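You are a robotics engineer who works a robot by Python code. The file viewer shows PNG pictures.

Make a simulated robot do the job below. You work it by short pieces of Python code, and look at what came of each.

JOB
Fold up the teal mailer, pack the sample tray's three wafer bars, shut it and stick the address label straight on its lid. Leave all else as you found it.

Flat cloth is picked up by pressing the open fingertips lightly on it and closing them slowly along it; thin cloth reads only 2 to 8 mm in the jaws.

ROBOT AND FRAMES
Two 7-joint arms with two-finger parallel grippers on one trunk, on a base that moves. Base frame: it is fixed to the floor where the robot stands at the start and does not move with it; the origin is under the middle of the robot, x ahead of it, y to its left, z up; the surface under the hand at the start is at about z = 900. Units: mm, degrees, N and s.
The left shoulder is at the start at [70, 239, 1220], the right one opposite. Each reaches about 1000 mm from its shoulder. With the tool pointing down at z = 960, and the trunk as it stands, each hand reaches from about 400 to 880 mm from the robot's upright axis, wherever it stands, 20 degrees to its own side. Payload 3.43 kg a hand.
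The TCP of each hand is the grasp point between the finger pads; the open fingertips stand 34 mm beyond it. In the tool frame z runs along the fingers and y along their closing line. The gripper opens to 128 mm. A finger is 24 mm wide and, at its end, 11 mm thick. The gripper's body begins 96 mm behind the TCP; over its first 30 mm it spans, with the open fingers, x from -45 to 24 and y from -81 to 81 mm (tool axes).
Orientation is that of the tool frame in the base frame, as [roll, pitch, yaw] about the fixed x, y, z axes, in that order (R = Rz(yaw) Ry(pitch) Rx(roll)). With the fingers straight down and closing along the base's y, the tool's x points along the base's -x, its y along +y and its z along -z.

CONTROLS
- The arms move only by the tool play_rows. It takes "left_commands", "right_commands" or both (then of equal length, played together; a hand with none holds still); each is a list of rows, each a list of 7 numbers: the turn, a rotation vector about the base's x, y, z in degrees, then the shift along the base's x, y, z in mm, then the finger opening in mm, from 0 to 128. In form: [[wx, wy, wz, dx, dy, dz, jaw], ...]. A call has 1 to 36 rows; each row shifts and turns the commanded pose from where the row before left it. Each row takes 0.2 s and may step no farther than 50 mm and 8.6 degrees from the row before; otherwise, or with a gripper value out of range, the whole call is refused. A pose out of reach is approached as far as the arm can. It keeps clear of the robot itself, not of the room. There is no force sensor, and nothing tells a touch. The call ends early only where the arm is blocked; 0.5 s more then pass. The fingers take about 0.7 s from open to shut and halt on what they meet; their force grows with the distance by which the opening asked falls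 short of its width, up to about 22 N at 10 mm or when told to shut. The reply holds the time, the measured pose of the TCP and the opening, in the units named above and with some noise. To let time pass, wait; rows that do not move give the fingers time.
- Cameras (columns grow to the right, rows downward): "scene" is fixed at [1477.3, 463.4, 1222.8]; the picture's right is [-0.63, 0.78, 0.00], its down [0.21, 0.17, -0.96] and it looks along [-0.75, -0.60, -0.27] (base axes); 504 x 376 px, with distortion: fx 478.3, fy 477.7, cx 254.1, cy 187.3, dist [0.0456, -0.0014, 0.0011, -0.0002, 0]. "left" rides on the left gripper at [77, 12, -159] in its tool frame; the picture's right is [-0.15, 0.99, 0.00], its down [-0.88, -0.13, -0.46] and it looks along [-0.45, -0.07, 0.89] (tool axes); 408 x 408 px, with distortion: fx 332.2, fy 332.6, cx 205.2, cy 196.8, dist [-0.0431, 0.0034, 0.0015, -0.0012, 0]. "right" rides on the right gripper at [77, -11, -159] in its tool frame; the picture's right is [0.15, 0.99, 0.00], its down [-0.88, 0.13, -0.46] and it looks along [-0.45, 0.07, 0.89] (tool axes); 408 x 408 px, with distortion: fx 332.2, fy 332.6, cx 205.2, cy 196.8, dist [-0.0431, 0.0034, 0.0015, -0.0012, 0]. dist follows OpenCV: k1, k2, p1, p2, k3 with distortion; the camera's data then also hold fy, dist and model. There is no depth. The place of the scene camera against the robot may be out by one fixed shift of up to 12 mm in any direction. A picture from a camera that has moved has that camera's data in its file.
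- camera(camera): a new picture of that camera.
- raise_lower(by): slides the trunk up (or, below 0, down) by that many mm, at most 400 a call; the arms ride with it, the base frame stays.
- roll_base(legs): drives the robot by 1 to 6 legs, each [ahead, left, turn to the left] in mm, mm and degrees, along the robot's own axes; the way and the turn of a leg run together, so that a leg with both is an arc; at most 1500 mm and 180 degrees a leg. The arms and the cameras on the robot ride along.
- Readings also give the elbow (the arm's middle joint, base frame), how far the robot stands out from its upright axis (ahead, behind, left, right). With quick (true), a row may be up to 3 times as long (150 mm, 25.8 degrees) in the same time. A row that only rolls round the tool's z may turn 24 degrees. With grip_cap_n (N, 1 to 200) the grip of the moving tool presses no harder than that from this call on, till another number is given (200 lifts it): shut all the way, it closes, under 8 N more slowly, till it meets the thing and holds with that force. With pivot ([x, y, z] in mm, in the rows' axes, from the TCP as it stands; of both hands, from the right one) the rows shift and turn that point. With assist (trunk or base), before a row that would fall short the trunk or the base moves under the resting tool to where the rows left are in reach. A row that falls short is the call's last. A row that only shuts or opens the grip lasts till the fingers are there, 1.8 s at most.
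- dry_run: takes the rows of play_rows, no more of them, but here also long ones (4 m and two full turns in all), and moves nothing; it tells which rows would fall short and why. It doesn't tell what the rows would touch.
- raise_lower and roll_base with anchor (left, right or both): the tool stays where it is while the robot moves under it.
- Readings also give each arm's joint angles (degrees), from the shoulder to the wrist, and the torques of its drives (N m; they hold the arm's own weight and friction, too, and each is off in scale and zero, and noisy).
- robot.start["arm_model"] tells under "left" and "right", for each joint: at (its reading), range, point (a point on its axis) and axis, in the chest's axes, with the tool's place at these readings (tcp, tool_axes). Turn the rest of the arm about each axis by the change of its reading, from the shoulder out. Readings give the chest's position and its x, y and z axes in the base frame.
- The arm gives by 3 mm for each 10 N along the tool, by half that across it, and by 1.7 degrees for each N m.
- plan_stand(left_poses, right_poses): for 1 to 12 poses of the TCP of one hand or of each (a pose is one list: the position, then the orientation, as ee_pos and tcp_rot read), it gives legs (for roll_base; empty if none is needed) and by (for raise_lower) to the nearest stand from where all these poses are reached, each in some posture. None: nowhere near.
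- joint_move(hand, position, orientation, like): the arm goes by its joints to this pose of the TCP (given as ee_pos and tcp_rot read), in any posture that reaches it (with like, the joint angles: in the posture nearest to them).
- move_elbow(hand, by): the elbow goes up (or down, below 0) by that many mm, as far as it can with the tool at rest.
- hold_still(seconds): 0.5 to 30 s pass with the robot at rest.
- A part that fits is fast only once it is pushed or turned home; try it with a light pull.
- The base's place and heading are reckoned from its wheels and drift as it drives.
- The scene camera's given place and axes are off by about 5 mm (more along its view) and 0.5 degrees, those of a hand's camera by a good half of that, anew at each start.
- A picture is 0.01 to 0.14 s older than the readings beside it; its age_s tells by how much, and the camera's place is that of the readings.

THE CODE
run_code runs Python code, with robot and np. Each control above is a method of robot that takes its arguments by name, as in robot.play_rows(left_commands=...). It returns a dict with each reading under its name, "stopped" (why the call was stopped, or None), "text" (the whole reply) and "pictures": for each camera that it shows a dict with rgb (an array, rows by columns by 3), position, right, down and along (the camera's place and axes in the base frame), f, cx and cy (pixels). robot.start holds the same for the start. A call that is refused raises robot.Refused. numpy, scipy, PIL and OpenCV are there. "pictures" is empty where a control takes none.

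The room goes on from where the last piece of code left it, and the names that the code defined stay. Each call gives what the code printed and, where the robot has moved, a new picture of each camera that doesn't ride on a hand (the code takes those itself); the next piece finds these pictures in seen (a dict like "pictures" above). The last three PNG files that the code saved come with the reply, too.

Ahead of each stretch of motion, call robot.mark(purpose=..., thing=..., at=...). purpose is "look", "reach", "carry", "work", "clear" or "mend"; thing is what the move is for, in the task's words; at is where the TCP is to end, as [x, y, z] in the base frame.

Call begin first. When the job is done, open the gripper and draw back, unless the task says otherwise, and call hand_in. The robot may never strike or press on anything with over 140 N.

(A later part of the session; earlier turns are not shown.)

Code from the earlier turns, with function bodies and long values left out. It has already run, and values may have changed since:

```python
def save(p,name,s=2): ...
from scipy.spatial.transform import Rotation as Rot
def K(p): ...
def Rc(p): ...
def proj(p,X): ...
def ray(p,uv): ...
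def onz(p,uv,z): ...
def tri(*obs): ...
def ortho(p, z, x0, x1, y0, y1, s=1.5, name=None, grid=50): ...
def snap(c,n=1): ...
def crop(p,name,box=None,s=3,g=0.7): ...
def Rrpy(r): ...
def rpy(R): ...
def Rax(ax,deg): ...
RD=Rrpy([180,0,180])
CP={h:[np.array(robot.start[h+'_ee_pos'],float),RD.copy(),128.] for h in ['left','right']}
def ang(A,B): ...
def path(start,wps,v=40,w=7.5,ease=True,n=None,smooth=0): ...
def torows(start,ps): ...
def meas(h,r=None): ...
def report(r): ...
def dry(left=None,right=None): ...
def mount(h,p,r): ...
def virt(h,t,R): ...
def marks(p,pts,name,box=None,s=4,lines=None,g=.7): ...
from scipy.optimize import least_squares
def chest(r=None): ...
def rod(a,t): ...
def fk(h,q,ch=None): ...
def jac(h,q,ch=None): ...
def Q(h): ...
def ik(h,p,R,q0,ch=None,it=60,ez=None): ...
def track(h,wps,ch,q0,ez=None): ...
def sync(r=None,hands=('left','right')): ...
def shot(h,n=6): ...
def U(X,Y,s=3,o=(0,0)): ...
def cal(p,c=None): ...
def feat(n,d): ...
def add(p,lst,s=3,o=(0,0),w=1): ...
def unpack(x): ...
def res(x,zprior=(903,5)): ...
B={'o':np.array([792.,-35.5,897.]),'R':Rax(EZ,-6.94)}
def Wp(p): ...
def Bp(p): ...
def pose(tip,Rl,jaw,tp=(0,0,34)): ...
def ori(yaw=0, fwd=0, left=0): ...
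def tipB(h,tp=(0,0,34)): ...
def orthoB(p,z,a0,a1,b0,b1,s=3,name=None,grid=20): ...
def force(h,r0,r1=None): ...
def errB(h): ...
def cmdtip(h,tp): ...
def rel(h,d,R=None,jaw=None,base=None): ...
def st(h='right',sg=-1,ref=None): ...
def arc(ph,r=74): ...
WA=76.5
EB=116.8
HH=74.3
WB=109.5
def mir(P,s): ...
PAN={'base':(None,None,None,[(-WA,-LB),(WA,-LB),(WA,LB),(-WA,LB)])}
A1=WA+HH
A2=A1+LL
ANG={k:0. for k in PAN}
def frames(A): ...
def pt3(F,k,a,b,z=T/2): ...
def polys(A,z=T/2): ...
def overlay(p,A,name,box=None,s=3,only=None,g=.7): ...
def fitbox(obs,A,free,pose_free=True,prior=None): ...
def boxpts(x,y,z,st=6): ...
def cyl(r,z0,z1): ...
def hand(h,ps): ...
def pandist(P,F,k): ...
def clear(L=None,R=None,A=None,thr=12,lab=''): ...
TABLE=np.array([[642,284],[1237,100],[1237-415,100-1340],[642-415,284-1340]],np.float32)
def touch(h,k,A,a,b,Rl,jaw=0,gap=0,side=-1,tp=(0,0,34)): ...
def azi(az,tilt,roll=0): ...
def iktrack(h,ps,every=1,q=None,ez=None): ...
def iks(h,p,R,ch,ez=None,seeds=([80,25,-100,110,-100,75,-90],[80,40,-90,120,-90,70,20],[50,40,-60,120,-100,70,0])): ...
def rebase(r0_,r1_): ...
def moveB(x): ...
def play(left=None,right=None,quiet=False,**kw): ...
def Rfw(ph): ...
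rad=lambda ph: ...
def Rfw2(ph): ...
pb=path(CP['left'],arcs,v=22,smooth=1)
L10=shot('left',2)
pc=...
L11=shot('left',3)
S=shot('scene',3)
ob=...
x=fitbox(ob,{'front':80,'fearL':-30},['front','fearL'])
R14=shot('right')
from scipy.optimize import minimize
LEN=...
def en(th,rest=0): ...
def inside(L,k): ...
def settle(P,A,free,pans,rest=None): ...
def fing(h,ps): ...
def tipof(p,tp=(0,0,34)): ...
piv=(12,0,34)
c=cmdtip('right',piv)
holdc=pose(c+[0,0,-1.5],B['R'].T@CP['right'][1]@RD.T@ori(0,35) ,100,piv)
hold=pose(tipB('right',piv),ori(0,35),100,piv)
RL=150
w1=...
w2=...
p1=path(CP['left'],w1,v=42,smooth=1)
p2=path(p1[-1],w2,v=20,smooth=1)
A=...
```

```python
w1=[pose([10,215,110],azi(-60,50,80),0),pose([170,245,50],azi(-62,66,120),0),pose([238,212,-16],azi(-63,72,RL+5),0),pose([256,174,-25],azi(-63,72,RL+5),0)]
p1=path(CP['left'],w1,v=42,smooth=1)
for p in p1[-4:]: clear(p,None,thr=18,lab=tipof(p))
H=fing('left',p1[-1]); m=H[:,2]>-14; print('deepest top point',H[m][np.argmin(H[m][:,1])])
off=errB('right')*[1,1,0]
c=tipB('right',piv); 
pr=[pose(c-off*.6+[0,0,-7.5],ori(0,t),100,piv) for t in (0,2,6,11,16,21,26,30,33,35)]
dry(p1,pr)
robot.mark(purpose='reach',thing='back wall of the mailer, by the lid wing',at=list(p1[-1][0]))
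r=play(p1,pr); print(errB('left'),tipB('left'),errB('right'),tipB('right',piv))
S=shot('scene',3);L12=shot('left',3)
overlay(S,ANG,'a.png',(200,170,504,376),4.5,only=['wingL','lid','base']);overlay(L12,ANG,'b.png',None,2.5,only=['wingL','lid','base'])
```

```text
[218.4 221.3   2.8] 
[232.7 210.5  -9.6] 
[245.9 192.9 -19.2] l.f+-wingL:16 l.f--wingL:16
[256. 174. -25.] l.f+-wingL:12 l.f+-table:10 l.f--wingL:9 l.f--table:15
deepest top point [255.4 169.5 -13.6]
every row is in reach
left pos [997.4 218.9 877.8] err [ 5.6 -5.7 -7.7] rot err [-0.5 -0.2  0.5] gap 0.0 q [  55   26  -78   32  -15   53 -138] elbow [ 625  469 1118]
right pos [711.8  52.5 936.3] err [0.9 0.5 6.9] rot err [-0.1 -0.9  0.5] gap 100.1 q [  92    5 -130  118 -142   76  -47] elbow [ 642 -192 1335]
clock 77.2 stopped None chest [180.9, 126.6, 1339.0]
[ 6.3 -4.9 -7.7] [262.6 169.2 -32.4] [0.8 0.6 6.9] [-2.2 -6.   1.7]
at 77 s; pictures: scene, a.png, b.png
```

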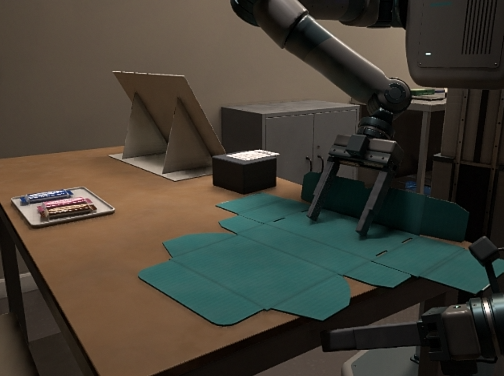

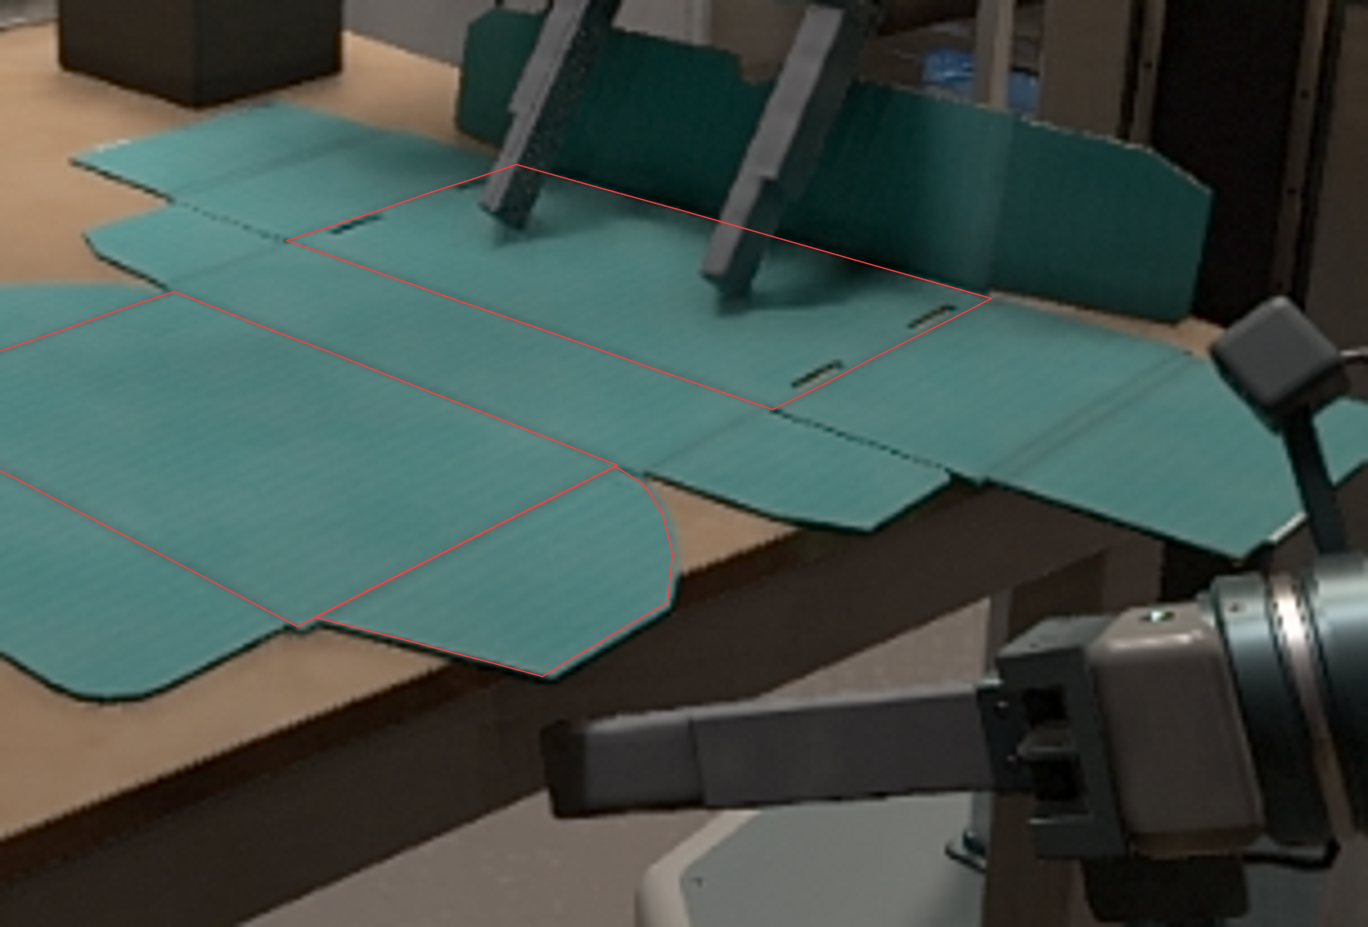

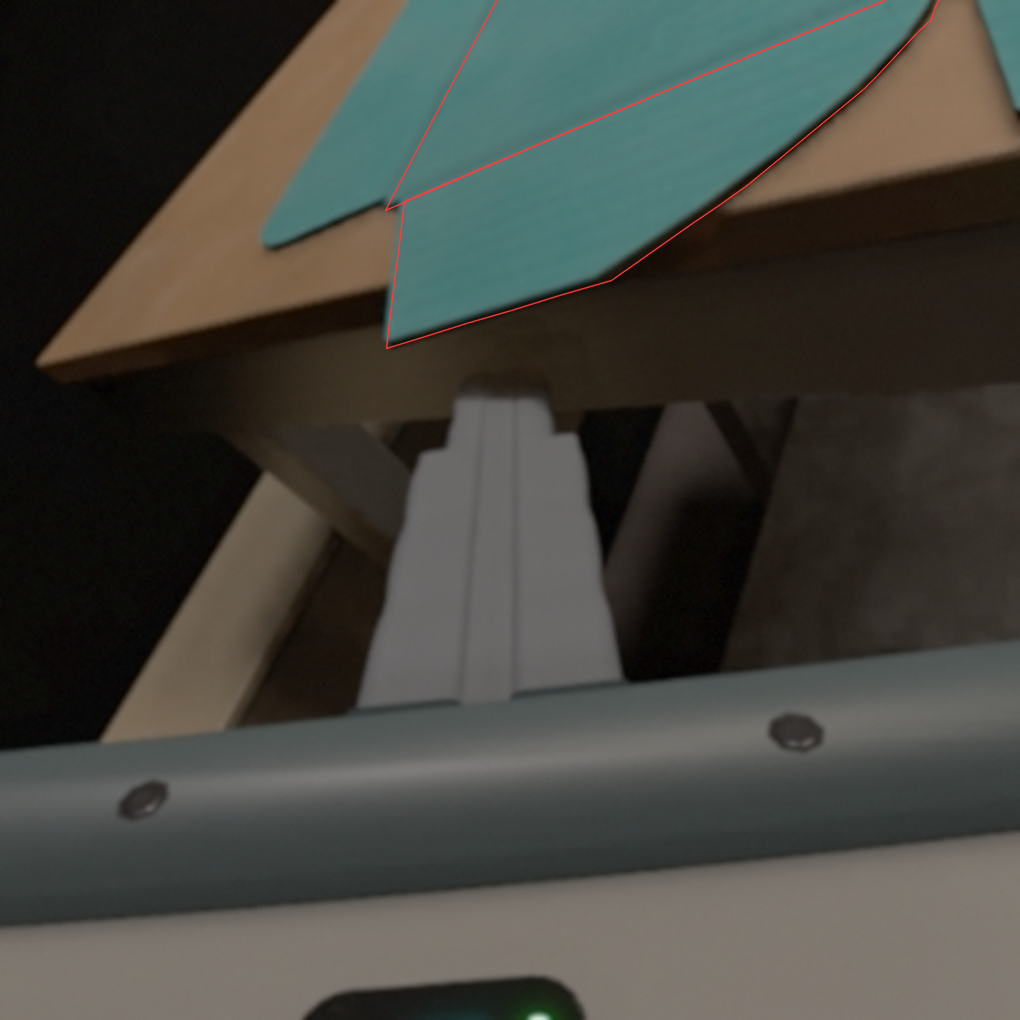

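```python
sync(hands=('left',))
w2=[pose([258,169,-5],azi(-63,73,RL+5),0),pose([252,166,20],azi(-63,75,RL+5),0),pose([240,150,38],azi(-65,78,RL+5),0),pose([215,122,50],azi(-73,83,RL+5),0),pose([185,98,52],azi(-85,85,RL+12),0),pose([152,84,46],azi(-96,85,RL+22),0),pose([126,80,41],azi(-100,85,RL+28),0)]
p2=path(CP['left'],w2,v=20,smooth=1)
A=dict(ANG)
for p in p2:
    A=settle(fing('left',p),A,['back','lid','wingL','bearL'],['back','lid','wingL','bearL']); clear(p,None,A,thr=10,lab=str(tipof(p))+str(np.round([A[k] for k in('back','lid','wingL','bearL')])))
dry(p2)
robot.mark(purpose='work',thing='back wall of the mailer',at=list(p2[-1][0]))
r=play(left=p2); print(errB('left'),tipB('left'),errB('right'))
S=shot('scene',2);L13=shot('left',2)
overlay(S,A,'a.png',(150,80,504,376),3.8,only=['wingL','lid','base','back','tuck','bearL']);overlay(L13,A,'b.png',None,2.5,only=['wingL','lid','base','back','bearL'])
```

```text
[260.6 169.1 -20.6][0. 0. 0. 0.] l.f+-wingL:6 l.f+-table:6 l.f--wingL:3
[257.3 168.4  -4. ][2. 2. 1. 0.] l.f+-wingL:2 l.f+-table:5 l.f--wingL:0
[252.4 164.8  14.2][ 7.  4.  4. -0.] l.f+-wingL:1 l.f+-table:10 l.f--wingL:0
[244.5 155.8  29.3][11.  6.  7.  1.] l.f+-wingL:0 l.f--wingL:0
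[233.4 142.5  40. ][14.  7. 11.  0.] l.f+-wingL:0 l.f--wingL:0
[219.8 127.8  46.9][18.  8. 14. -1.] l.f+-wingL:0 l.f--wingL:1
[204.6 113.7  50.2][23.  9. 13.  0.] l.f+-lid:1 l.f+-wingL:0 l.f--lid:3 l.f--wingL:3
[188.4 101.8  51. ][29.  9. 12. -1.] l.f+-lid:0 l.f+-wingL:0 l.f--lid:4 l.f--wingL:4
[172.1  92.7  49.3][34.  8. 12.  0.] l.f+-lid:0 l.f+-wingL:0 l.f--lid:5 l.f--wingL:5
[154.5  86.2  46.4][41.  5. 11.  0.] l.f+-back:9 l.f+-lid:0 l.f+-bearL:9 l.f+-wingL:0 l.f--lid:7 l.f--wingL:7
[138.1  82.2  43.4][48. -0. -0.  0.] l.f+-back:0 l.f+-lid:0 l.f+-bearL:1 l.f+-wingL:1 l.f--back:10 l.f--lid:7 l.f--wingL:9
[126.  80.  41.][55.  0. -0.  7.] l.f+-back:1 l.f+-lid:6 l.f+-bearL:0 l.f+-wingL:7 l.f--back:9
every row is in reach
left pos [872.1 149.5 945. ] err [ 0.9 -1.5  1. ] rot err [-0.4  0.   0.1] gap 0.0 q [  59   19  -84   25  -15   91 -120] elbow [ 645  412 1128]
right pos [709.1  52.8 938.6] err [-1.8  0.8  9.2] rot err [ 0.  -0.4 -0.7] gap 99.1 q [  92    5 -129  119 -140   77  -47] elbow [ 640 -190 1333]
clock 80.5 stopped None chest [181.3, 125.0, 1337.5]
[ 1.1 -1.3  1. ] [127.2  78.6  42.2] [-1.9  0.5  9.2]
at 80 s; pictures: scene, a.png, b.png
```

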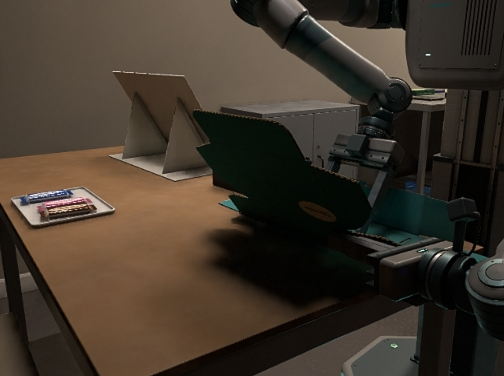

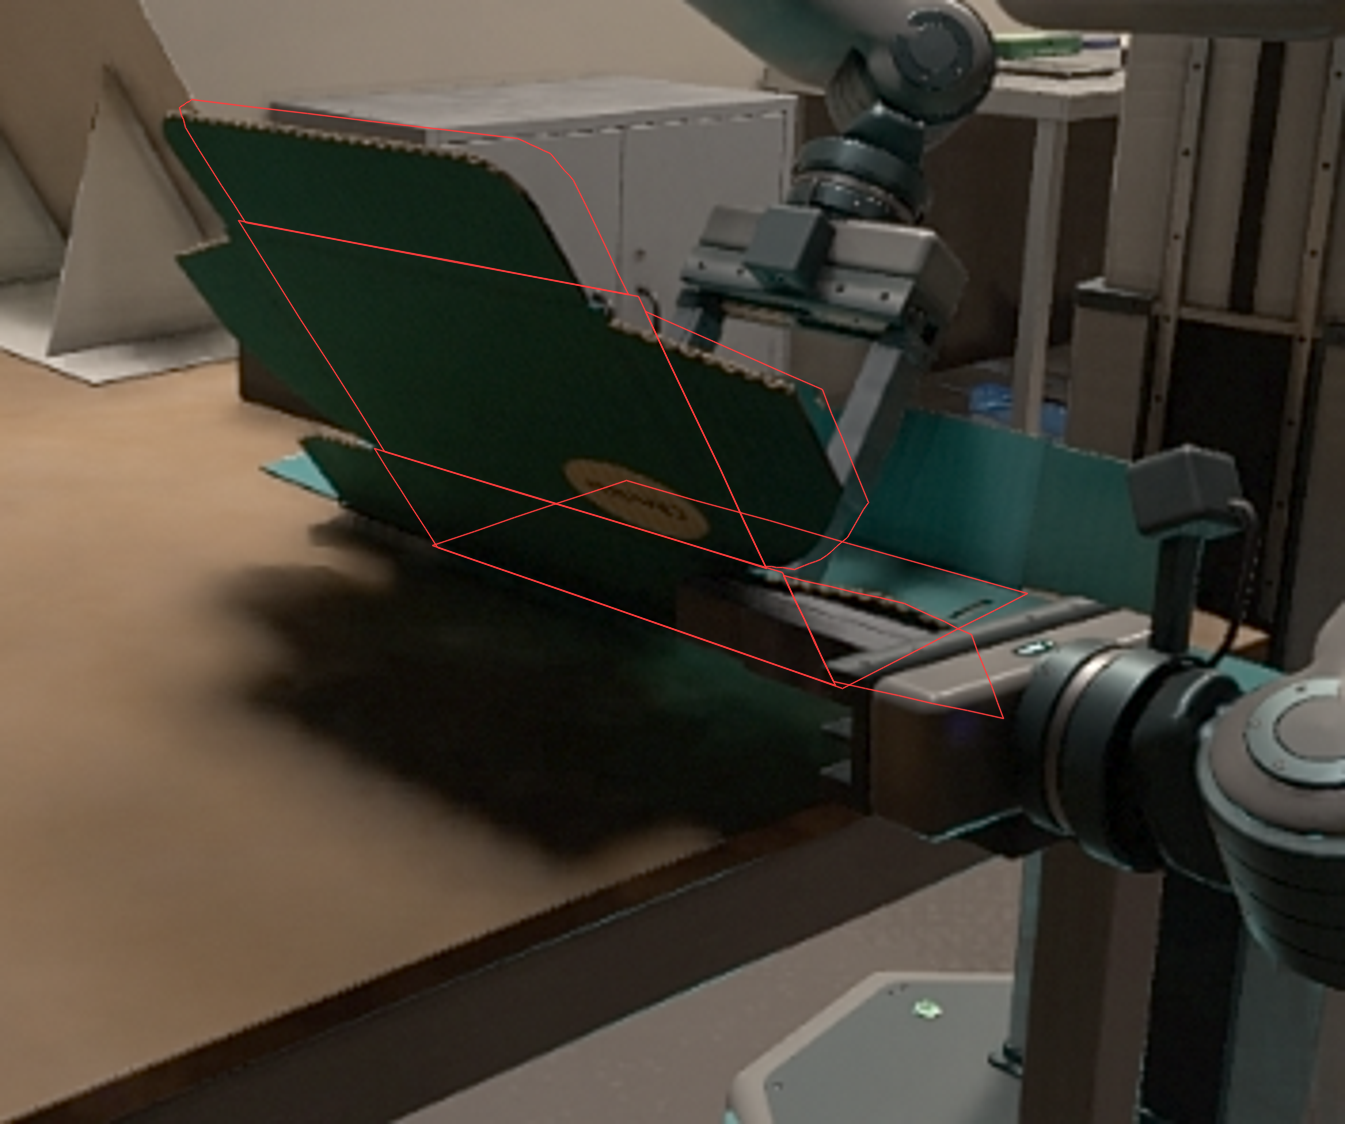

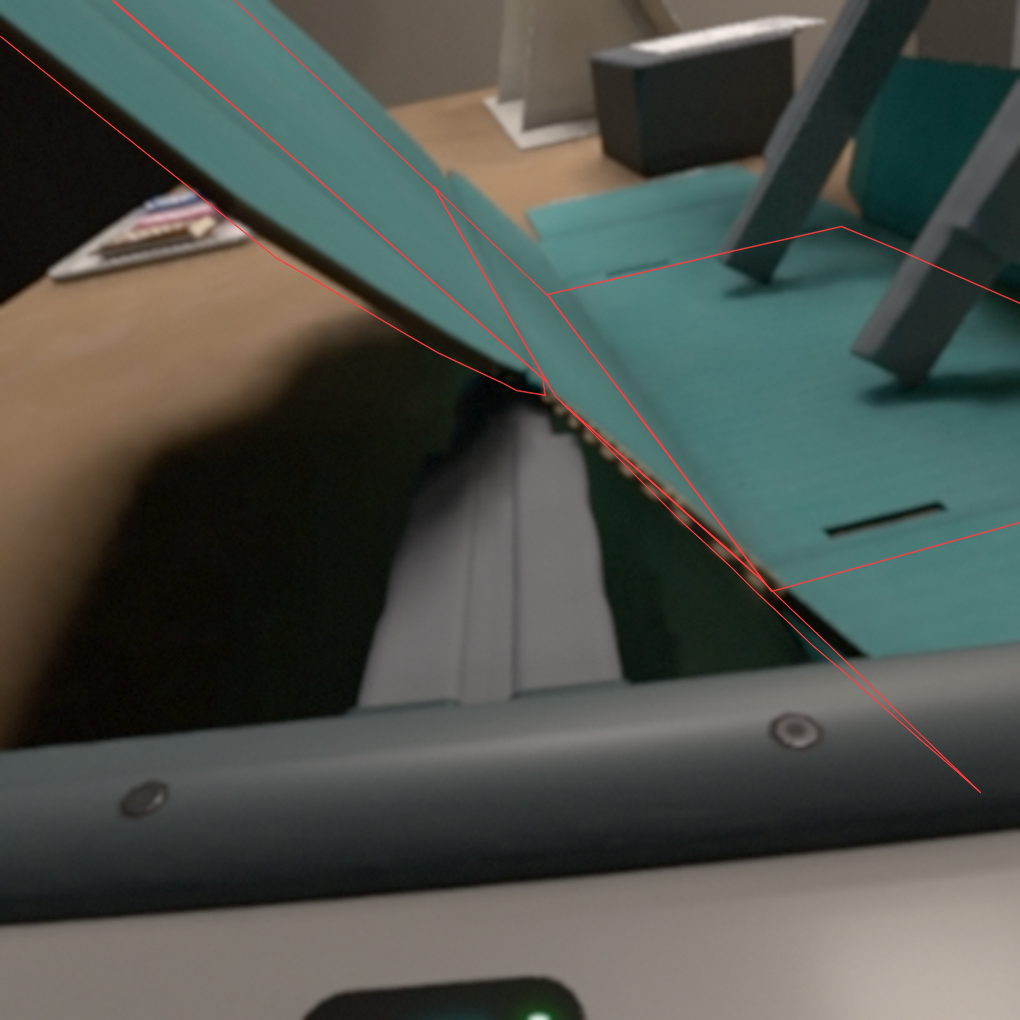

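```python
def fit6(obs,A,free,w=(.02,.02,.02,.02,.02,.02)):
    def f(x):
        AA=dict(A);AA.update(dict(zip(free,x[6:])));F=frames(AA);Rb=B['R']@Rot.from_euler('xyz',x[3:6],degrees=True).as_matrix();o=Wp(x[:3]);e=[]
        for p,k,a,b,uv in obs: e+=list(proj(cal(p),o+Rb@pt3(F,k,a,b))[0]-uv)
        return np.r_[e,x[:6]*w,(x[6:]-[A.get(k,0) for k in free])*.003]
    s_=least_squares(f,np.r_[np.zeros(6),[A.get(k,0) for k in free]]); print('shift',s_.x[:3],'rpy',s_.x[3:6],dict(zip(free,s_.x[6:].round(1).tolist())),'res',s_.fun[:2*len(obs)]); return s_.x
R15=shot('right',2);overlay(R15,A,'a.png',None,3,only=['base','back','lid'])
ob=[(L13,'base',56,114.2,U(827,532,2.5)),(L13,'base',24.7,114.2,U(944,506,2.5)),(L13,'base',56,-114.2,U(607,275,2.5)),(L13,'base',24.7,-114.2,U(670,263,2.5)),(L13,'inR',71,-274.5,U(527,211,2.5)),(L13,'inR',-71,-274.5,U(742,165,2.5)),(L13,'back',A1,WB+3,U(546,394,2.5)),
(S,'wingR',270,-174,U(177,257,3.8,(150,80))),(S,'wingL',270,174,U(790,386,3.8,(150,80))),(S,'tuck',A2,105,U(606,316,3.8,(150,80))),(S,'inR',71,-274.5,U(260,467,3.8,(150,80))),(S,'base',-56,114.2,U(990,602,3.8,(150,80))),(S,'base',-24.7,114.2,U(952,616,3.8,(150,80))),(S,'bearR',134,-189,U(299,440,3.8,(150,80)))]
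x=fit6(ob,A,['back','lid','wingL'])
```

```text
shift [-8.8 -8.6 -1.2] rpy [-0.7  0.9 -2.2] {'back': 52.0, 'lid': 3.3, 'wingL': 8.2} res [ 2.1  2.   0.6  0.7  1.6  1.   0.9 -0.   0.2  0.2 -2.9 -0.5 -0.9 -0.5  0.7 -1.   0.4  0.3 -3.3 -1.7  0.4 -0.9 -1.6 -1.  -1.5  0.  -0.8 -1. ]
at 80 s; pictures: a.png
```

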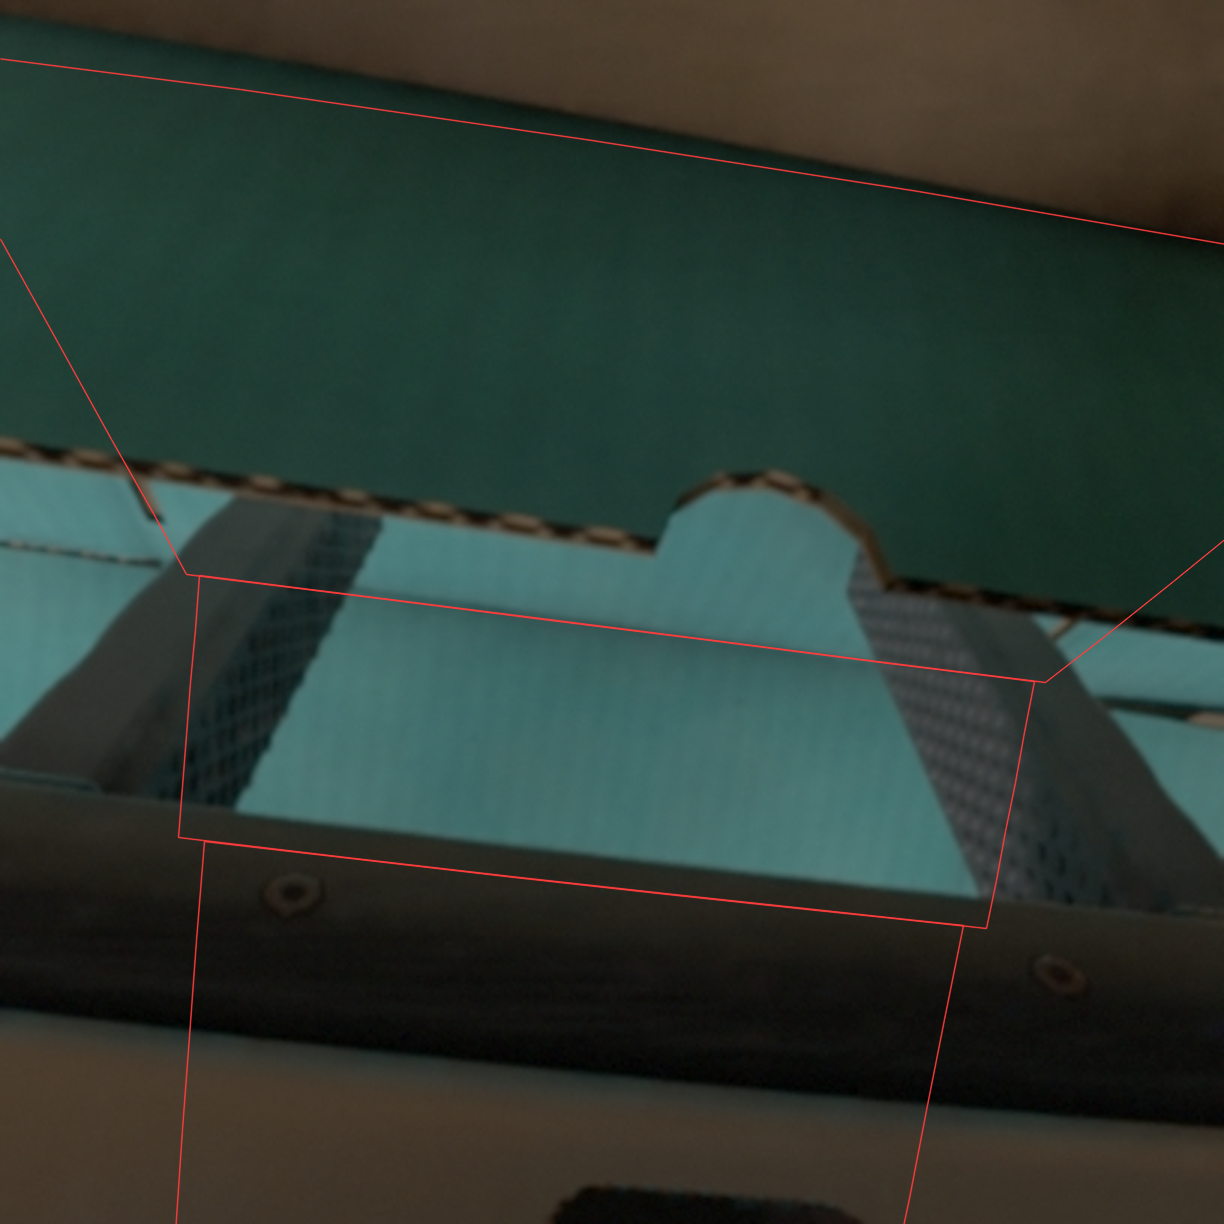

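```python
x=fit6(ob+[(R15,'base',56,-114.2,U(158,519)),(R15,'base',78.5,-117,U(160,563))],A,['back','lid','wingL'],w=(.02,.02,10,10,10,.02)); moveB([x[0],x[1],x[5]])
print('block corner',Bp([655,-228.5,900]),'holder',tipB('right',piv),'left',tipB('left'))
hold=[*meas('right'),100]
w3=[touch('left','back',{'back':ph},WA+60,74,azi(-99,np.interp(ph,[65,133],[85,76]),RL+29)) for ph in (68,82,96,110,122,131)]
p3=path(CP['left'],w3,v=18,smooth=1)
A=dict(ANG);A['back']=52
for p in p3:
    A=settle(fing('left',p),A,['back','bearL'],['back','lid','wingL','bearL']); clear(p,hold,A,thr=10,lab=str(tipof(p))+str(np.round([A[k] for k in('back','bearL')])))
dry(p3)
```

```text
shift [-6.5 -4.4  0. ] rpy [-0.2  0.  -2. ] {'back': 51.5, 'lid': 1.9, 'wingL': 6.3} res [ 2.7  2.8  2.2  1.7  0.4  1.4  0.   0.7 -1.1  1.  -3.6  1.4 -3.2 -2.7  0.  -0.5  0.6  0.4 -3.2 -2.2  0.6 -0.3  0.  -0.7  0.1  0.1 -0.4 -0.9 -2.5 -1.6  0.8 -1.8]
B [717.9  53.3 900. ] -9.92
block corner [ -13.5 -288.5    0. ] holder [ 1.3 -1.8  3.9] left [130.6  87.7  42.2]
[123.3  82.7  45. ][59. 12.] l.f+-back:1 l.f+-lid:5 l.f+-bearL:0 l.f+-wingL:6 l.f--back:10 r.f+-base:2 r.f+-table:4 r.f--base:1 r.f--table:4 hands:98
[113.8  76.5  50.8][69. -0.] l.f+-back:0 l.f+-lid:6 l.f+-bearL:0 l.f+-wingL:6 r.f+-base:2 r.f+-table:4 r.f--base:1 r.f--table:4 hands:89
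[101.2  74.   56.6][80.  0.] l.f+-back:0 l.f+-lid:4 l.f+-bearL:1 l.f+-wingL:4 r.f+-base:2 r.f+-table:4 r.f--base:1 r.f--table:4 hands:78
[87.  74.  60.6][92. -0.] l.f+-back:0 l.f+-lid:2 l.f+-bearL:1 l.f+-wingL:0 r.f+-base:2 r.f+-table:4 r.f--base:1 r.f--table:4 hands:67
[72.1 74.  61.7][108.  -0.] l.f+-back:0 l.f+-lid:6 l.f+-bearL:2 l.f+-wingL:7 r.f+-base:2 r.f+-table:4 r.f--base:1 r.f--table:4 hands:56
[59.  74.  59.9][122.   0.] l.f+-back:0 l.f+-lid:9 l.f+-bearL:4 l.f--back:9 r.f+-base:2 r.f+-table:4 r.f--base:1 r.f--table:4 hands:45
[49.7 74.  57.4][131.   0.] l.f+-back:0 l.f+-lid:10 l.f+-bearL:6 l.f--back:8 r.f+-base:2 r.f+-table:4 r.f--base:1 r.f--table:4 r.body-lid:0 r.body-tuck:0 hands:38
every row is in reach
at 80 s; pictures: scene
```

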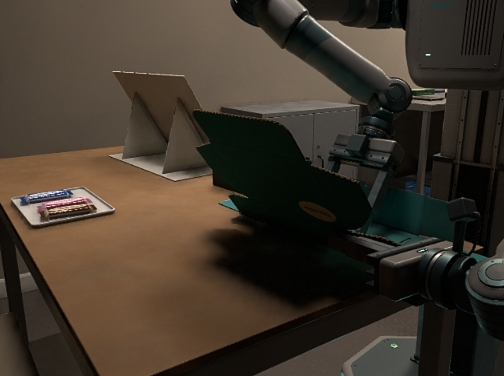

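```python
w3=[touch('left','back',{'back':ph},WA+56,74,azi(-99,np.interp(ph,[65,133],[85,76]),RL+29)) for ph in (68,82,96,110,122,133)]
p3=path(CP['left'],w3,v=17,smooth=1)
r=play(left=p3); print(errB('left'),tipB('left'),errB('right'),tipB('right',piv))
A=dict(ANG);A['back']=128
S=shot('scene',2);L14=shot('left',2)
overlay(S,A,'a.png',(150,60,504,340),3.8,only=['wingL','lid','base','back','tuck','bearL','inR']);overlay(L14,A,'b.png',None,2.5,only=['wingL','lid','base','back','bearL','inR'])
```

```text
left pos [793.7 147.9 965.4] err [ 2.5 -0.8  3.6] rot err [-0.3 -0.5  0.6] gap 0.0 q [  62   38  -90   71  -20   62 -111] elbow [ 619  548 1169]
right pos [709.2  52.8 938.4] err [-1.7  0.8  9. ] rot err [-0.  -0.3 -0.2] gap 99.2 q [  92    5 -129  119 -141   77  -47] elbow [ 640 -192 1333]
clock 82.5 stopped None chest [181.1, 125.2, 1337.7]
[ 2.6 -0.4  3.6] [53.6 73.5 57.3] [-1.8  0.5  9. ] [ 1.3 -1.7  3.7]
at 83 s; pictures: scene, a.png, b.png
```

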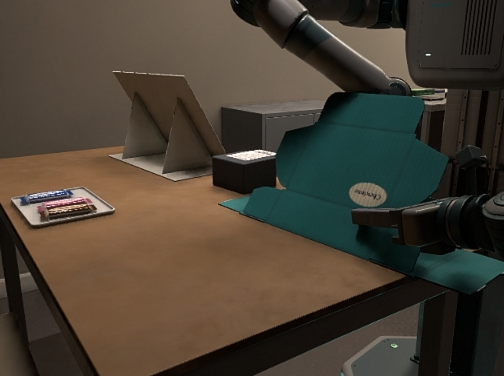

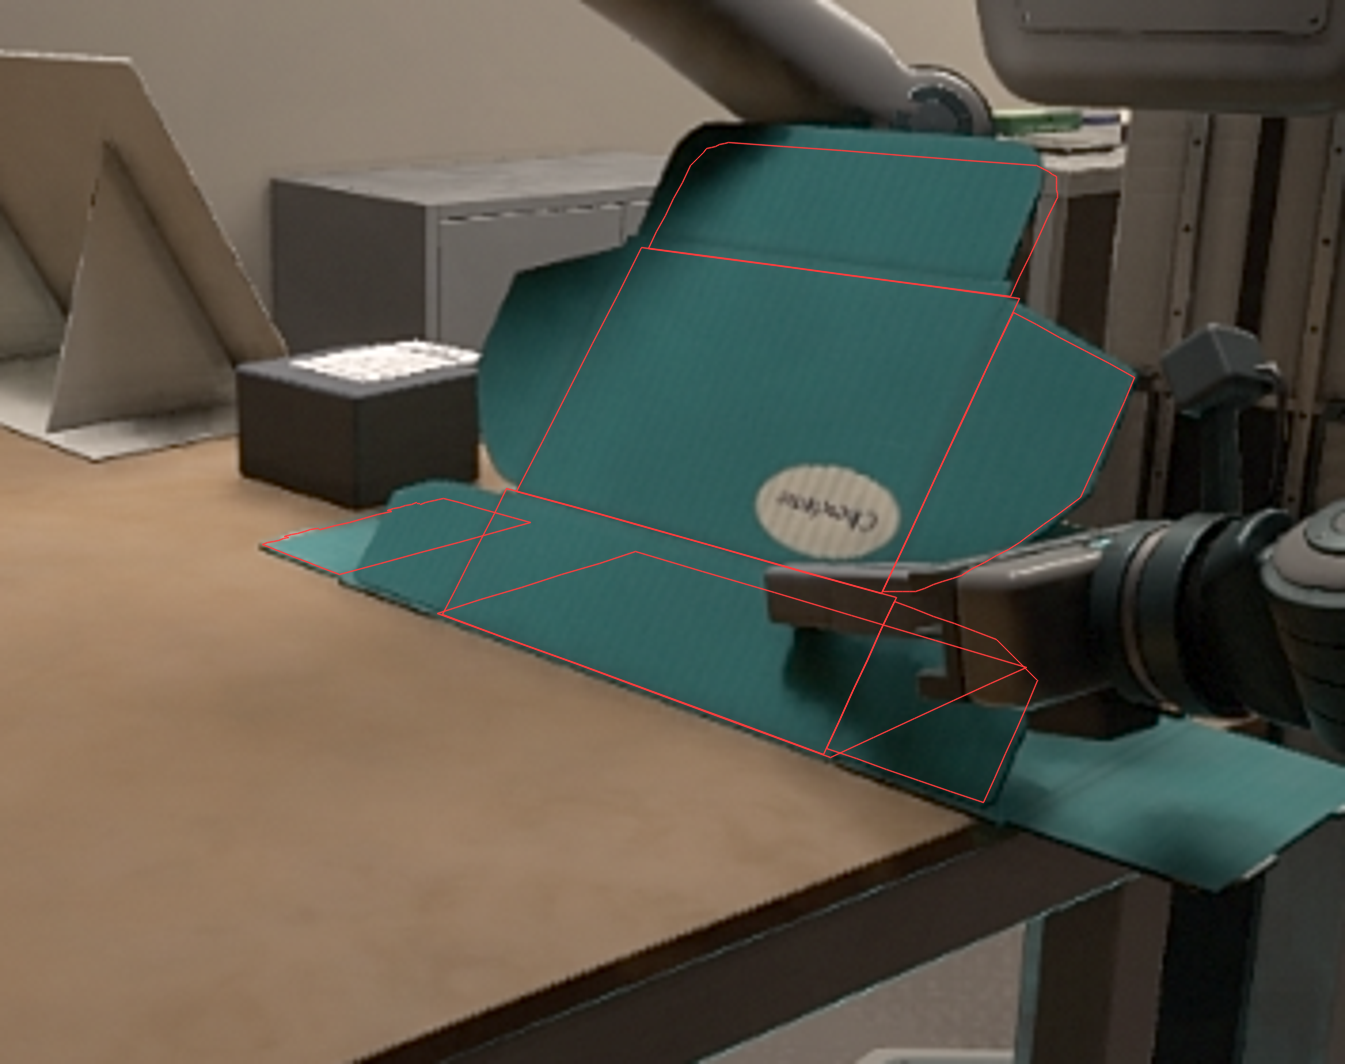

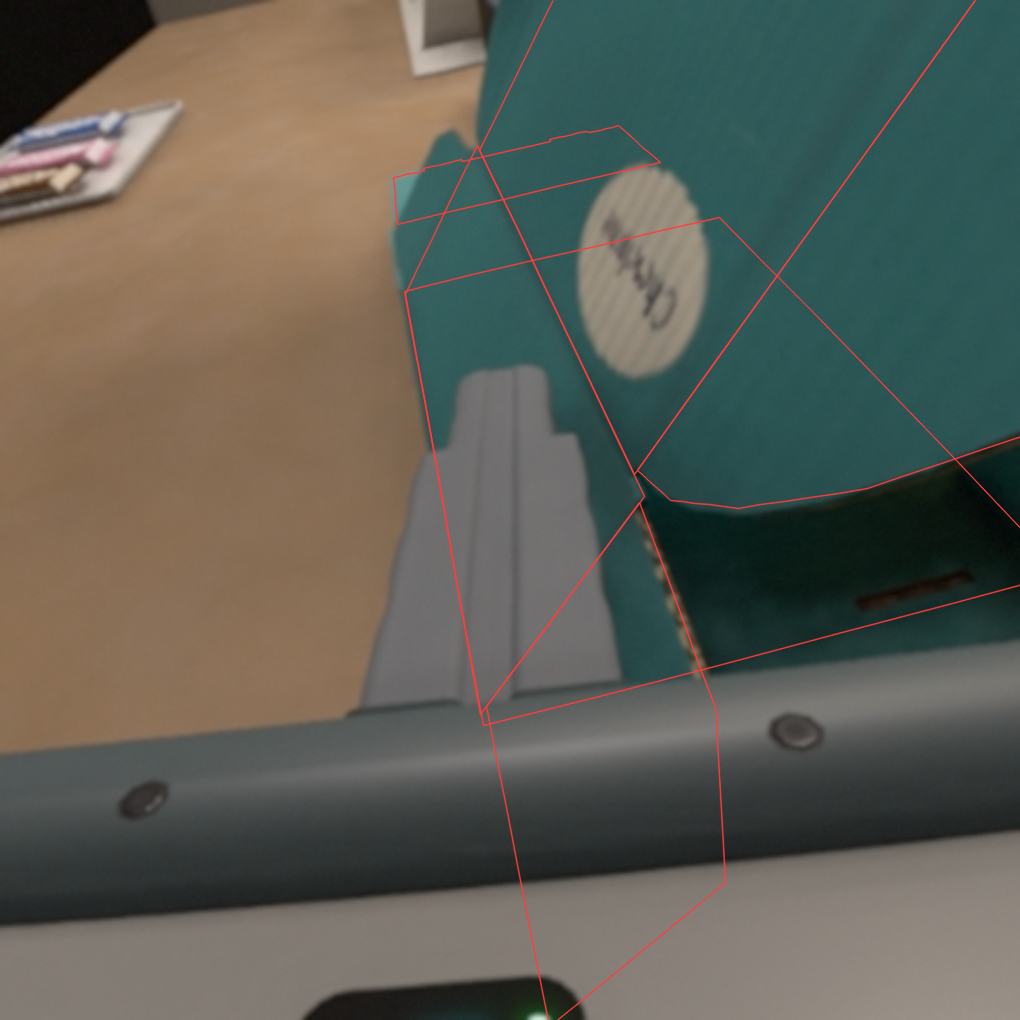

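```python
ANG.update(back=71,front=80,fearL=-24,fearR=-28)
Rb_=azi(-96,76,RL+27)
pm=path(CP['left'],[touch('left','back',{'back':143},WA+56,74,azi(-99,74,RL+29))],n=2)
back_out=[pose([72,95,62],Rb_,0),pose([100,135,52],Rb_,0),pose([112,165,42],Rb_,0)]
Re=azi(-90,76,180)
earp=[touch('left','bearL',{'back':bw,'bearL':e},WA+42,EB+rr,Re) for e,bw,rr in ((25,80,50),(55,81,50),(85,76,52),(110,68,52),(132,61,52),(152,55,52))]
p4=path(pm[-1],back_out+earp,v=20,smooth=1)
A=dict(ANG);A['back']=138
hold=[*meas('right'),100]
for p in p4:
    A=settle(fing('left',p),A,['back','bearL'],['back','bearL']); clear(p,hold,A,thr=10,lab=str(tipof(p))+str(np.round([A[k] for k in('back','bearL')])))
dry(pm+p4)
```

```text
[51.1 80.6 52.4][133.  -0.] l.f+-back:0 l.f+-bearL:6 l.f--back:8 r.f+-base:1 r.f+-table:4 r.f--base:1 r.f--lid:9 r.f--table:4 r.body-lid:0 r.body-tuck:0 hands:40
[64.  90.3 57.3][118.  -0.] l.f+-back:0 l.f+-lid:10 l.f+-bearL:3 l.f--back:10 r.f+-base:1 r.f+-table:4 r.f--base:1 r.f--table:4 hands:57
[ 76.9 103.2  58.8][103.   0.] l.f+-back:0 l.f+-lid:6 l.f+-bearL:0 l.f+-wingL:6 r.f+-base:1 r.f+-table:4 r.f--base:1 r.f--table:4 hands:73
[ 88.  117.9  56.3][91.  2.] l.f+-back:0 l.f+-bearL:0 r.f+-base:1 r.f+-table:4 r.f--base:1 r.f--table:4 hands:90
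[ 97.8 133.5  52.1][81.  8.] l.f+-bearL:0 r.f+-base:1 r.f+-table:4 r.f--base:1 r.f--table:4 hands:106
[105.2 149.4  47.2][74.  2.] l.f+-bearL:0 r.f+-base:1 r.f+-table:4 r.f--base:1 r.f--table:4 hands:122
[104.6 161.7  43.6][72.  3.] l.f+-bearL:0 r.f+-base:1 r.f+-table:4 r.f--base:1 r.f--table:4 hands:130
[ 93.1 166.5  43.1][75. 12.] l.f+-bearL:0 r.f+-base:1 r.f+-table:4 r.f--base:1 r.f--table:4 hands:127
[ 76.4 165.6  44.4][78. 27.] l.f+-bearL:0 l.f--bearL:10 r.f+-base:1 r.f+-table:4 r.f--base:1 r.f--table:4 hands:119
[ 60.  158.8  46.7][78. 46.] l.f+-bearL:0 l.f--bearL:7 r.f+-base:1 r.f+-table:4 r.f--base:1 r.f--table:4 hands:105
[ 47.4 146.5  49.8][75. 65.] l.f+-bearL:0 l.f--bearL:4 r.f+-base:1 r.f+-table:4 r.f--base:1 r.f--table:4 hands:89
[ 41.2 130.7  53.4][73. 81.] l.f+-bearL:0 l.f--bearL:2 r.f+-base:1 r.f+-table:4 r.f--base:1 r.f--table:4 hands:73
[ 43.3 113.7  56.8][65. 98.] l.f+-bearL:1 l.f--bearL:0 r.f+-base:1 r.f+-table:4 r.f--base:1 r.f--table:4 hands:61
[51.8 97.9 58.6][ 52. 114.] l.f+-bearL:3 l.f--bearL:0 r.f+-base:1 r.f+-table:4 r.f--base:1 r.f--table:4 hands:54
[62.3 85.4 58.1][ 35. 128.] l.f+-bearL:4 l.f--bearL:0 r.f+-base:1 r.f+-table:4 r.f--base:1 r.f--table:4 hands:52
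[70.7 77.3 56.5][ 21. 135.] l.f+-bearL:3 l.f--bearL:0 r.f+-base:1 r.f+-table:4 r.f--base:1 r.f--table:4 hands:53
every row is in reach
at 83 s; pictures: scene
```

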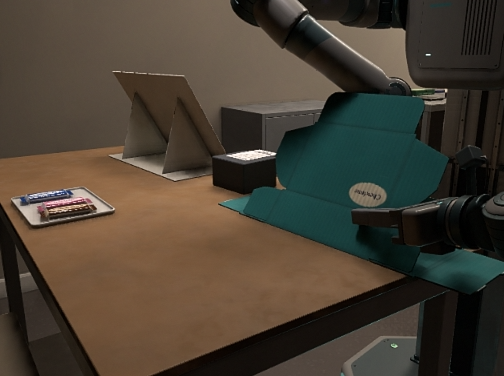

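```python
earp=[touch('left','bearL',{'back':bw,'bearL':e},WA+42,EB+rr,Re) for e,bw,rr in ((25,78,50),(55,78,50),(85,73,52),(110,67,52),(132,62,52),(150,58,52))]
p4=path(pm[-1],back_out+earp,v=20,smooth=1)
robot.mark(purpose='work',thing='back wall and its left ear',at=list(p4[-1][0]))
r=play(left=pm+p4); print(errB('left'),tipB('left'),errB('right'))
A=dict(ANG);A.update(back=59,bearL=148)
S=shot('scene',2);L15=shot('left',2)
overlay(S,A,'a.png',(150,60,504,340),3.8,only=['wingL','lid','base','back','tuck','bearL','inR']);overlay(L15,A,'b.png',None,2.5,only=['wingL','lid','base','back','bearL','inR'])
```

```text
left pos [804.2 151.6 966.2] err [1.1 0.1 1.3] rot err [-0.3 -0.1 -0. ] gap 0.0 q [  61   41  -91   76  -16   52 -110] elbow [ 609  572 1168]
right pos [708.8  53.1 938.4] err [-2.1  1.1  9. ] rot err [-0.1 -0.4  0.1] gap 99.3 q [  92    6 -129  119 -141   76  -48] elbow [ 639 -192 1333]
clock 87.1 stopped None chest [179.9, 125.7, 1335.6]
[1.  0.3 1.3] [68.1 78.6 58.1] [-2.3  0.7  9. ]
at 87 s; pictures: scene, a.png, b.png
```

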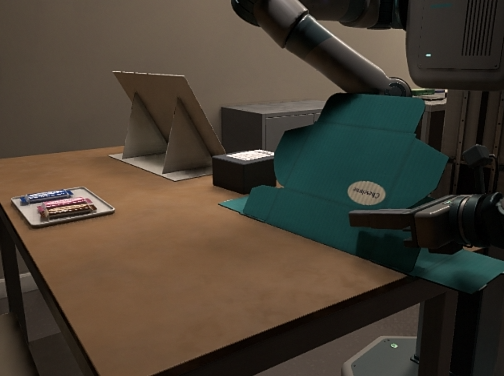

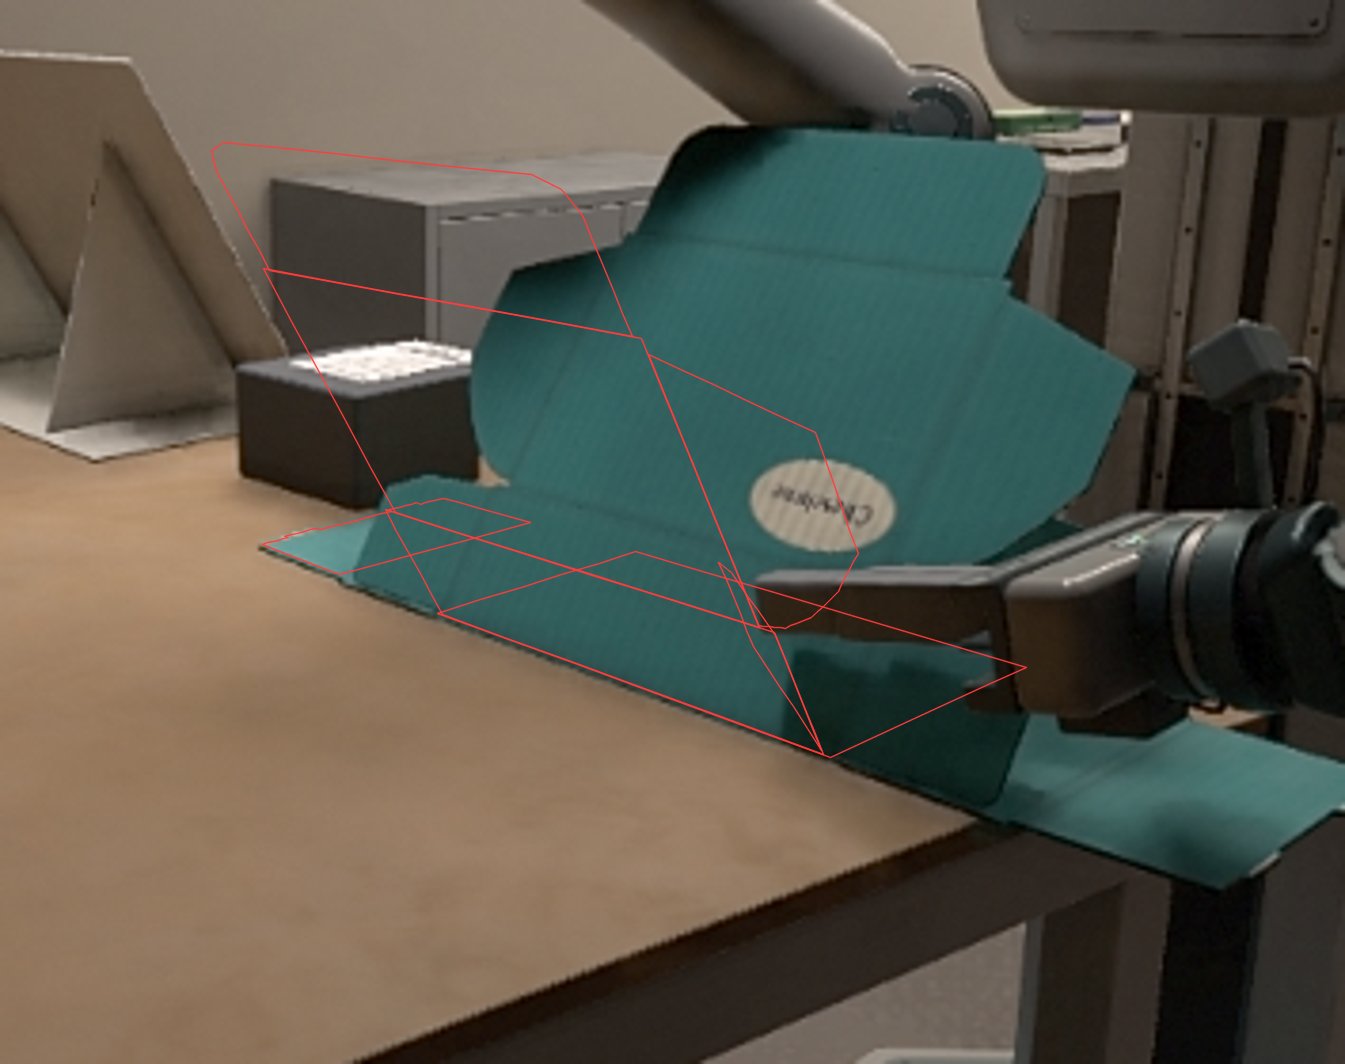

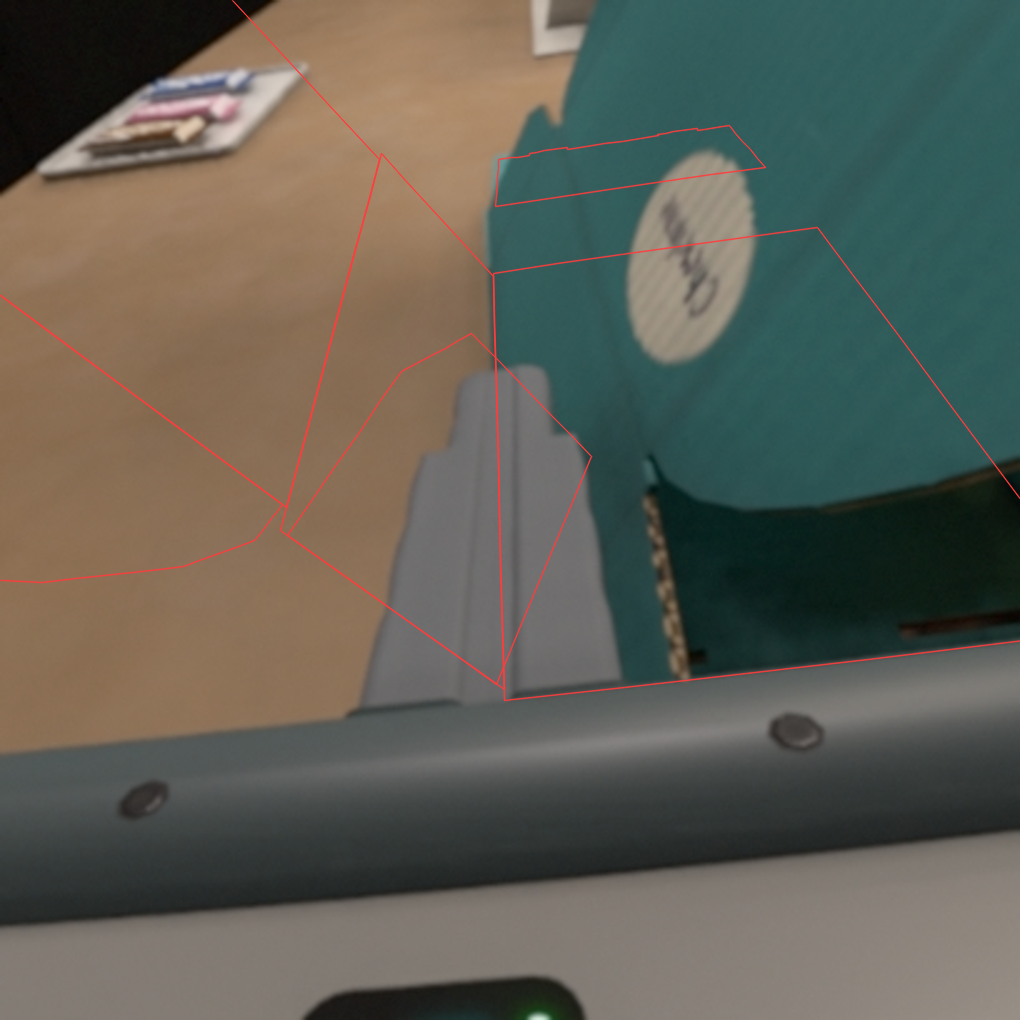

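```python
S=shot('scene',8);R16=shot('right',4)
crop(S,'a.png',(290,60,470,200),8,.5);crop(R16,'b.png',None,2.5,.5)
o=(150,60);s=3.8
ob=[(S,'wingR',270,-174,U(512,271,s,o)),(S,'wingL',270,174,U(1135,372,s,o)),(S,'tuck',A2,105,U(1004,279,s,o)),(S,'tuck',A2,-105,U(633,234,s,o)),(S,'inR',71,-274.5,U(258,546,s,o)),(S,'bearR',134,-189,U(387,493,s,o)),(S,'inL',71,274.5,U(1221,887,s,o)),(S,'tuck',A2+63,100,U(1040,152,s,o)),(S,'tuck',A2+63,-100,U(692,133,s,o)),(L15,'lid',A1,WB,U(651,456,2.5)),(L15,'bearL',149,EB,U(650,492,2.5)),(L15,'base',-24.7,114.2,U(901,630,2.5))]
A=dict(ANG);A.update(back=124)
x=fit6(ob,A,['back','lid','tuck','wingL','wingR'],w=(.1,.1,10,10,10,.1));A.update(zip(['back','lid','tuck','wingL','wingR'],x[6:]))
clear([*meas('left'),0],[*meas('right'),100],A,thr=40)
p,R,pts,axs=fk('right',Q('right'));print([Bp(q) for q in pts[3:]]);print(polys(A)['tuck'])
```

```text
shift [-0.2 -0.3  0. ] rpy [ 0. -0.  1.] {'back': 121.3, 'lid': 5.4, 'tuck': -2.0, 'wingL': 8.4, 'wingR': -0.0} res [ 0.2 -0.2 -0.7  0.3 -1.3  0.8 -0.3  0.6 -0.3  0.   0.3 -2.2 -1.5 -0.9  0.3  1.1 -1.4 -0.2 -0.7  2.2  0.5 -0.8  1.3  0.7]
 l.f+-back:6 l.f+-lid:14 l.f+-bearL:5 l.f+-wingL:14 l.f--back:15 l.f--lid:29 l.f--bearL:19 l.f--wingL:30 l.body-bearL:25 l.body-wingL:26 r.f+-base:1 r.f+-front:30 r.f+-back:40 r.f+-lid:40 r.f+-table:4 r.f--base:1 r.f--front:33 r.f--back:36 r.f--lid:36 r.f--table:4 r.body-front:28 r.body-lid:4 r.body-tuck:7 r.body-wingR:33 hands:53
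[array([ -36.6, -253.2,  434.2]), array([ -52.1, -166.9,  363.6]), array([-147.9,   -6.2,  231.8]), array([-115.9,   -5.1,  187.1])]
[[ -50.7 -105.   183.9]
 [ -80.2 -105.   226.6]
 [ -86.5 -100.   235.7]
 [ -89.3  -88.   239.8]
 [ -89.3   88.   239.8]
 [ -86.5  100.   235.7]
 [ -80.2  105.   226.6]
 [ -50.7  105.   183.9]]
at 87 s; pictures: a.png, b.png
```

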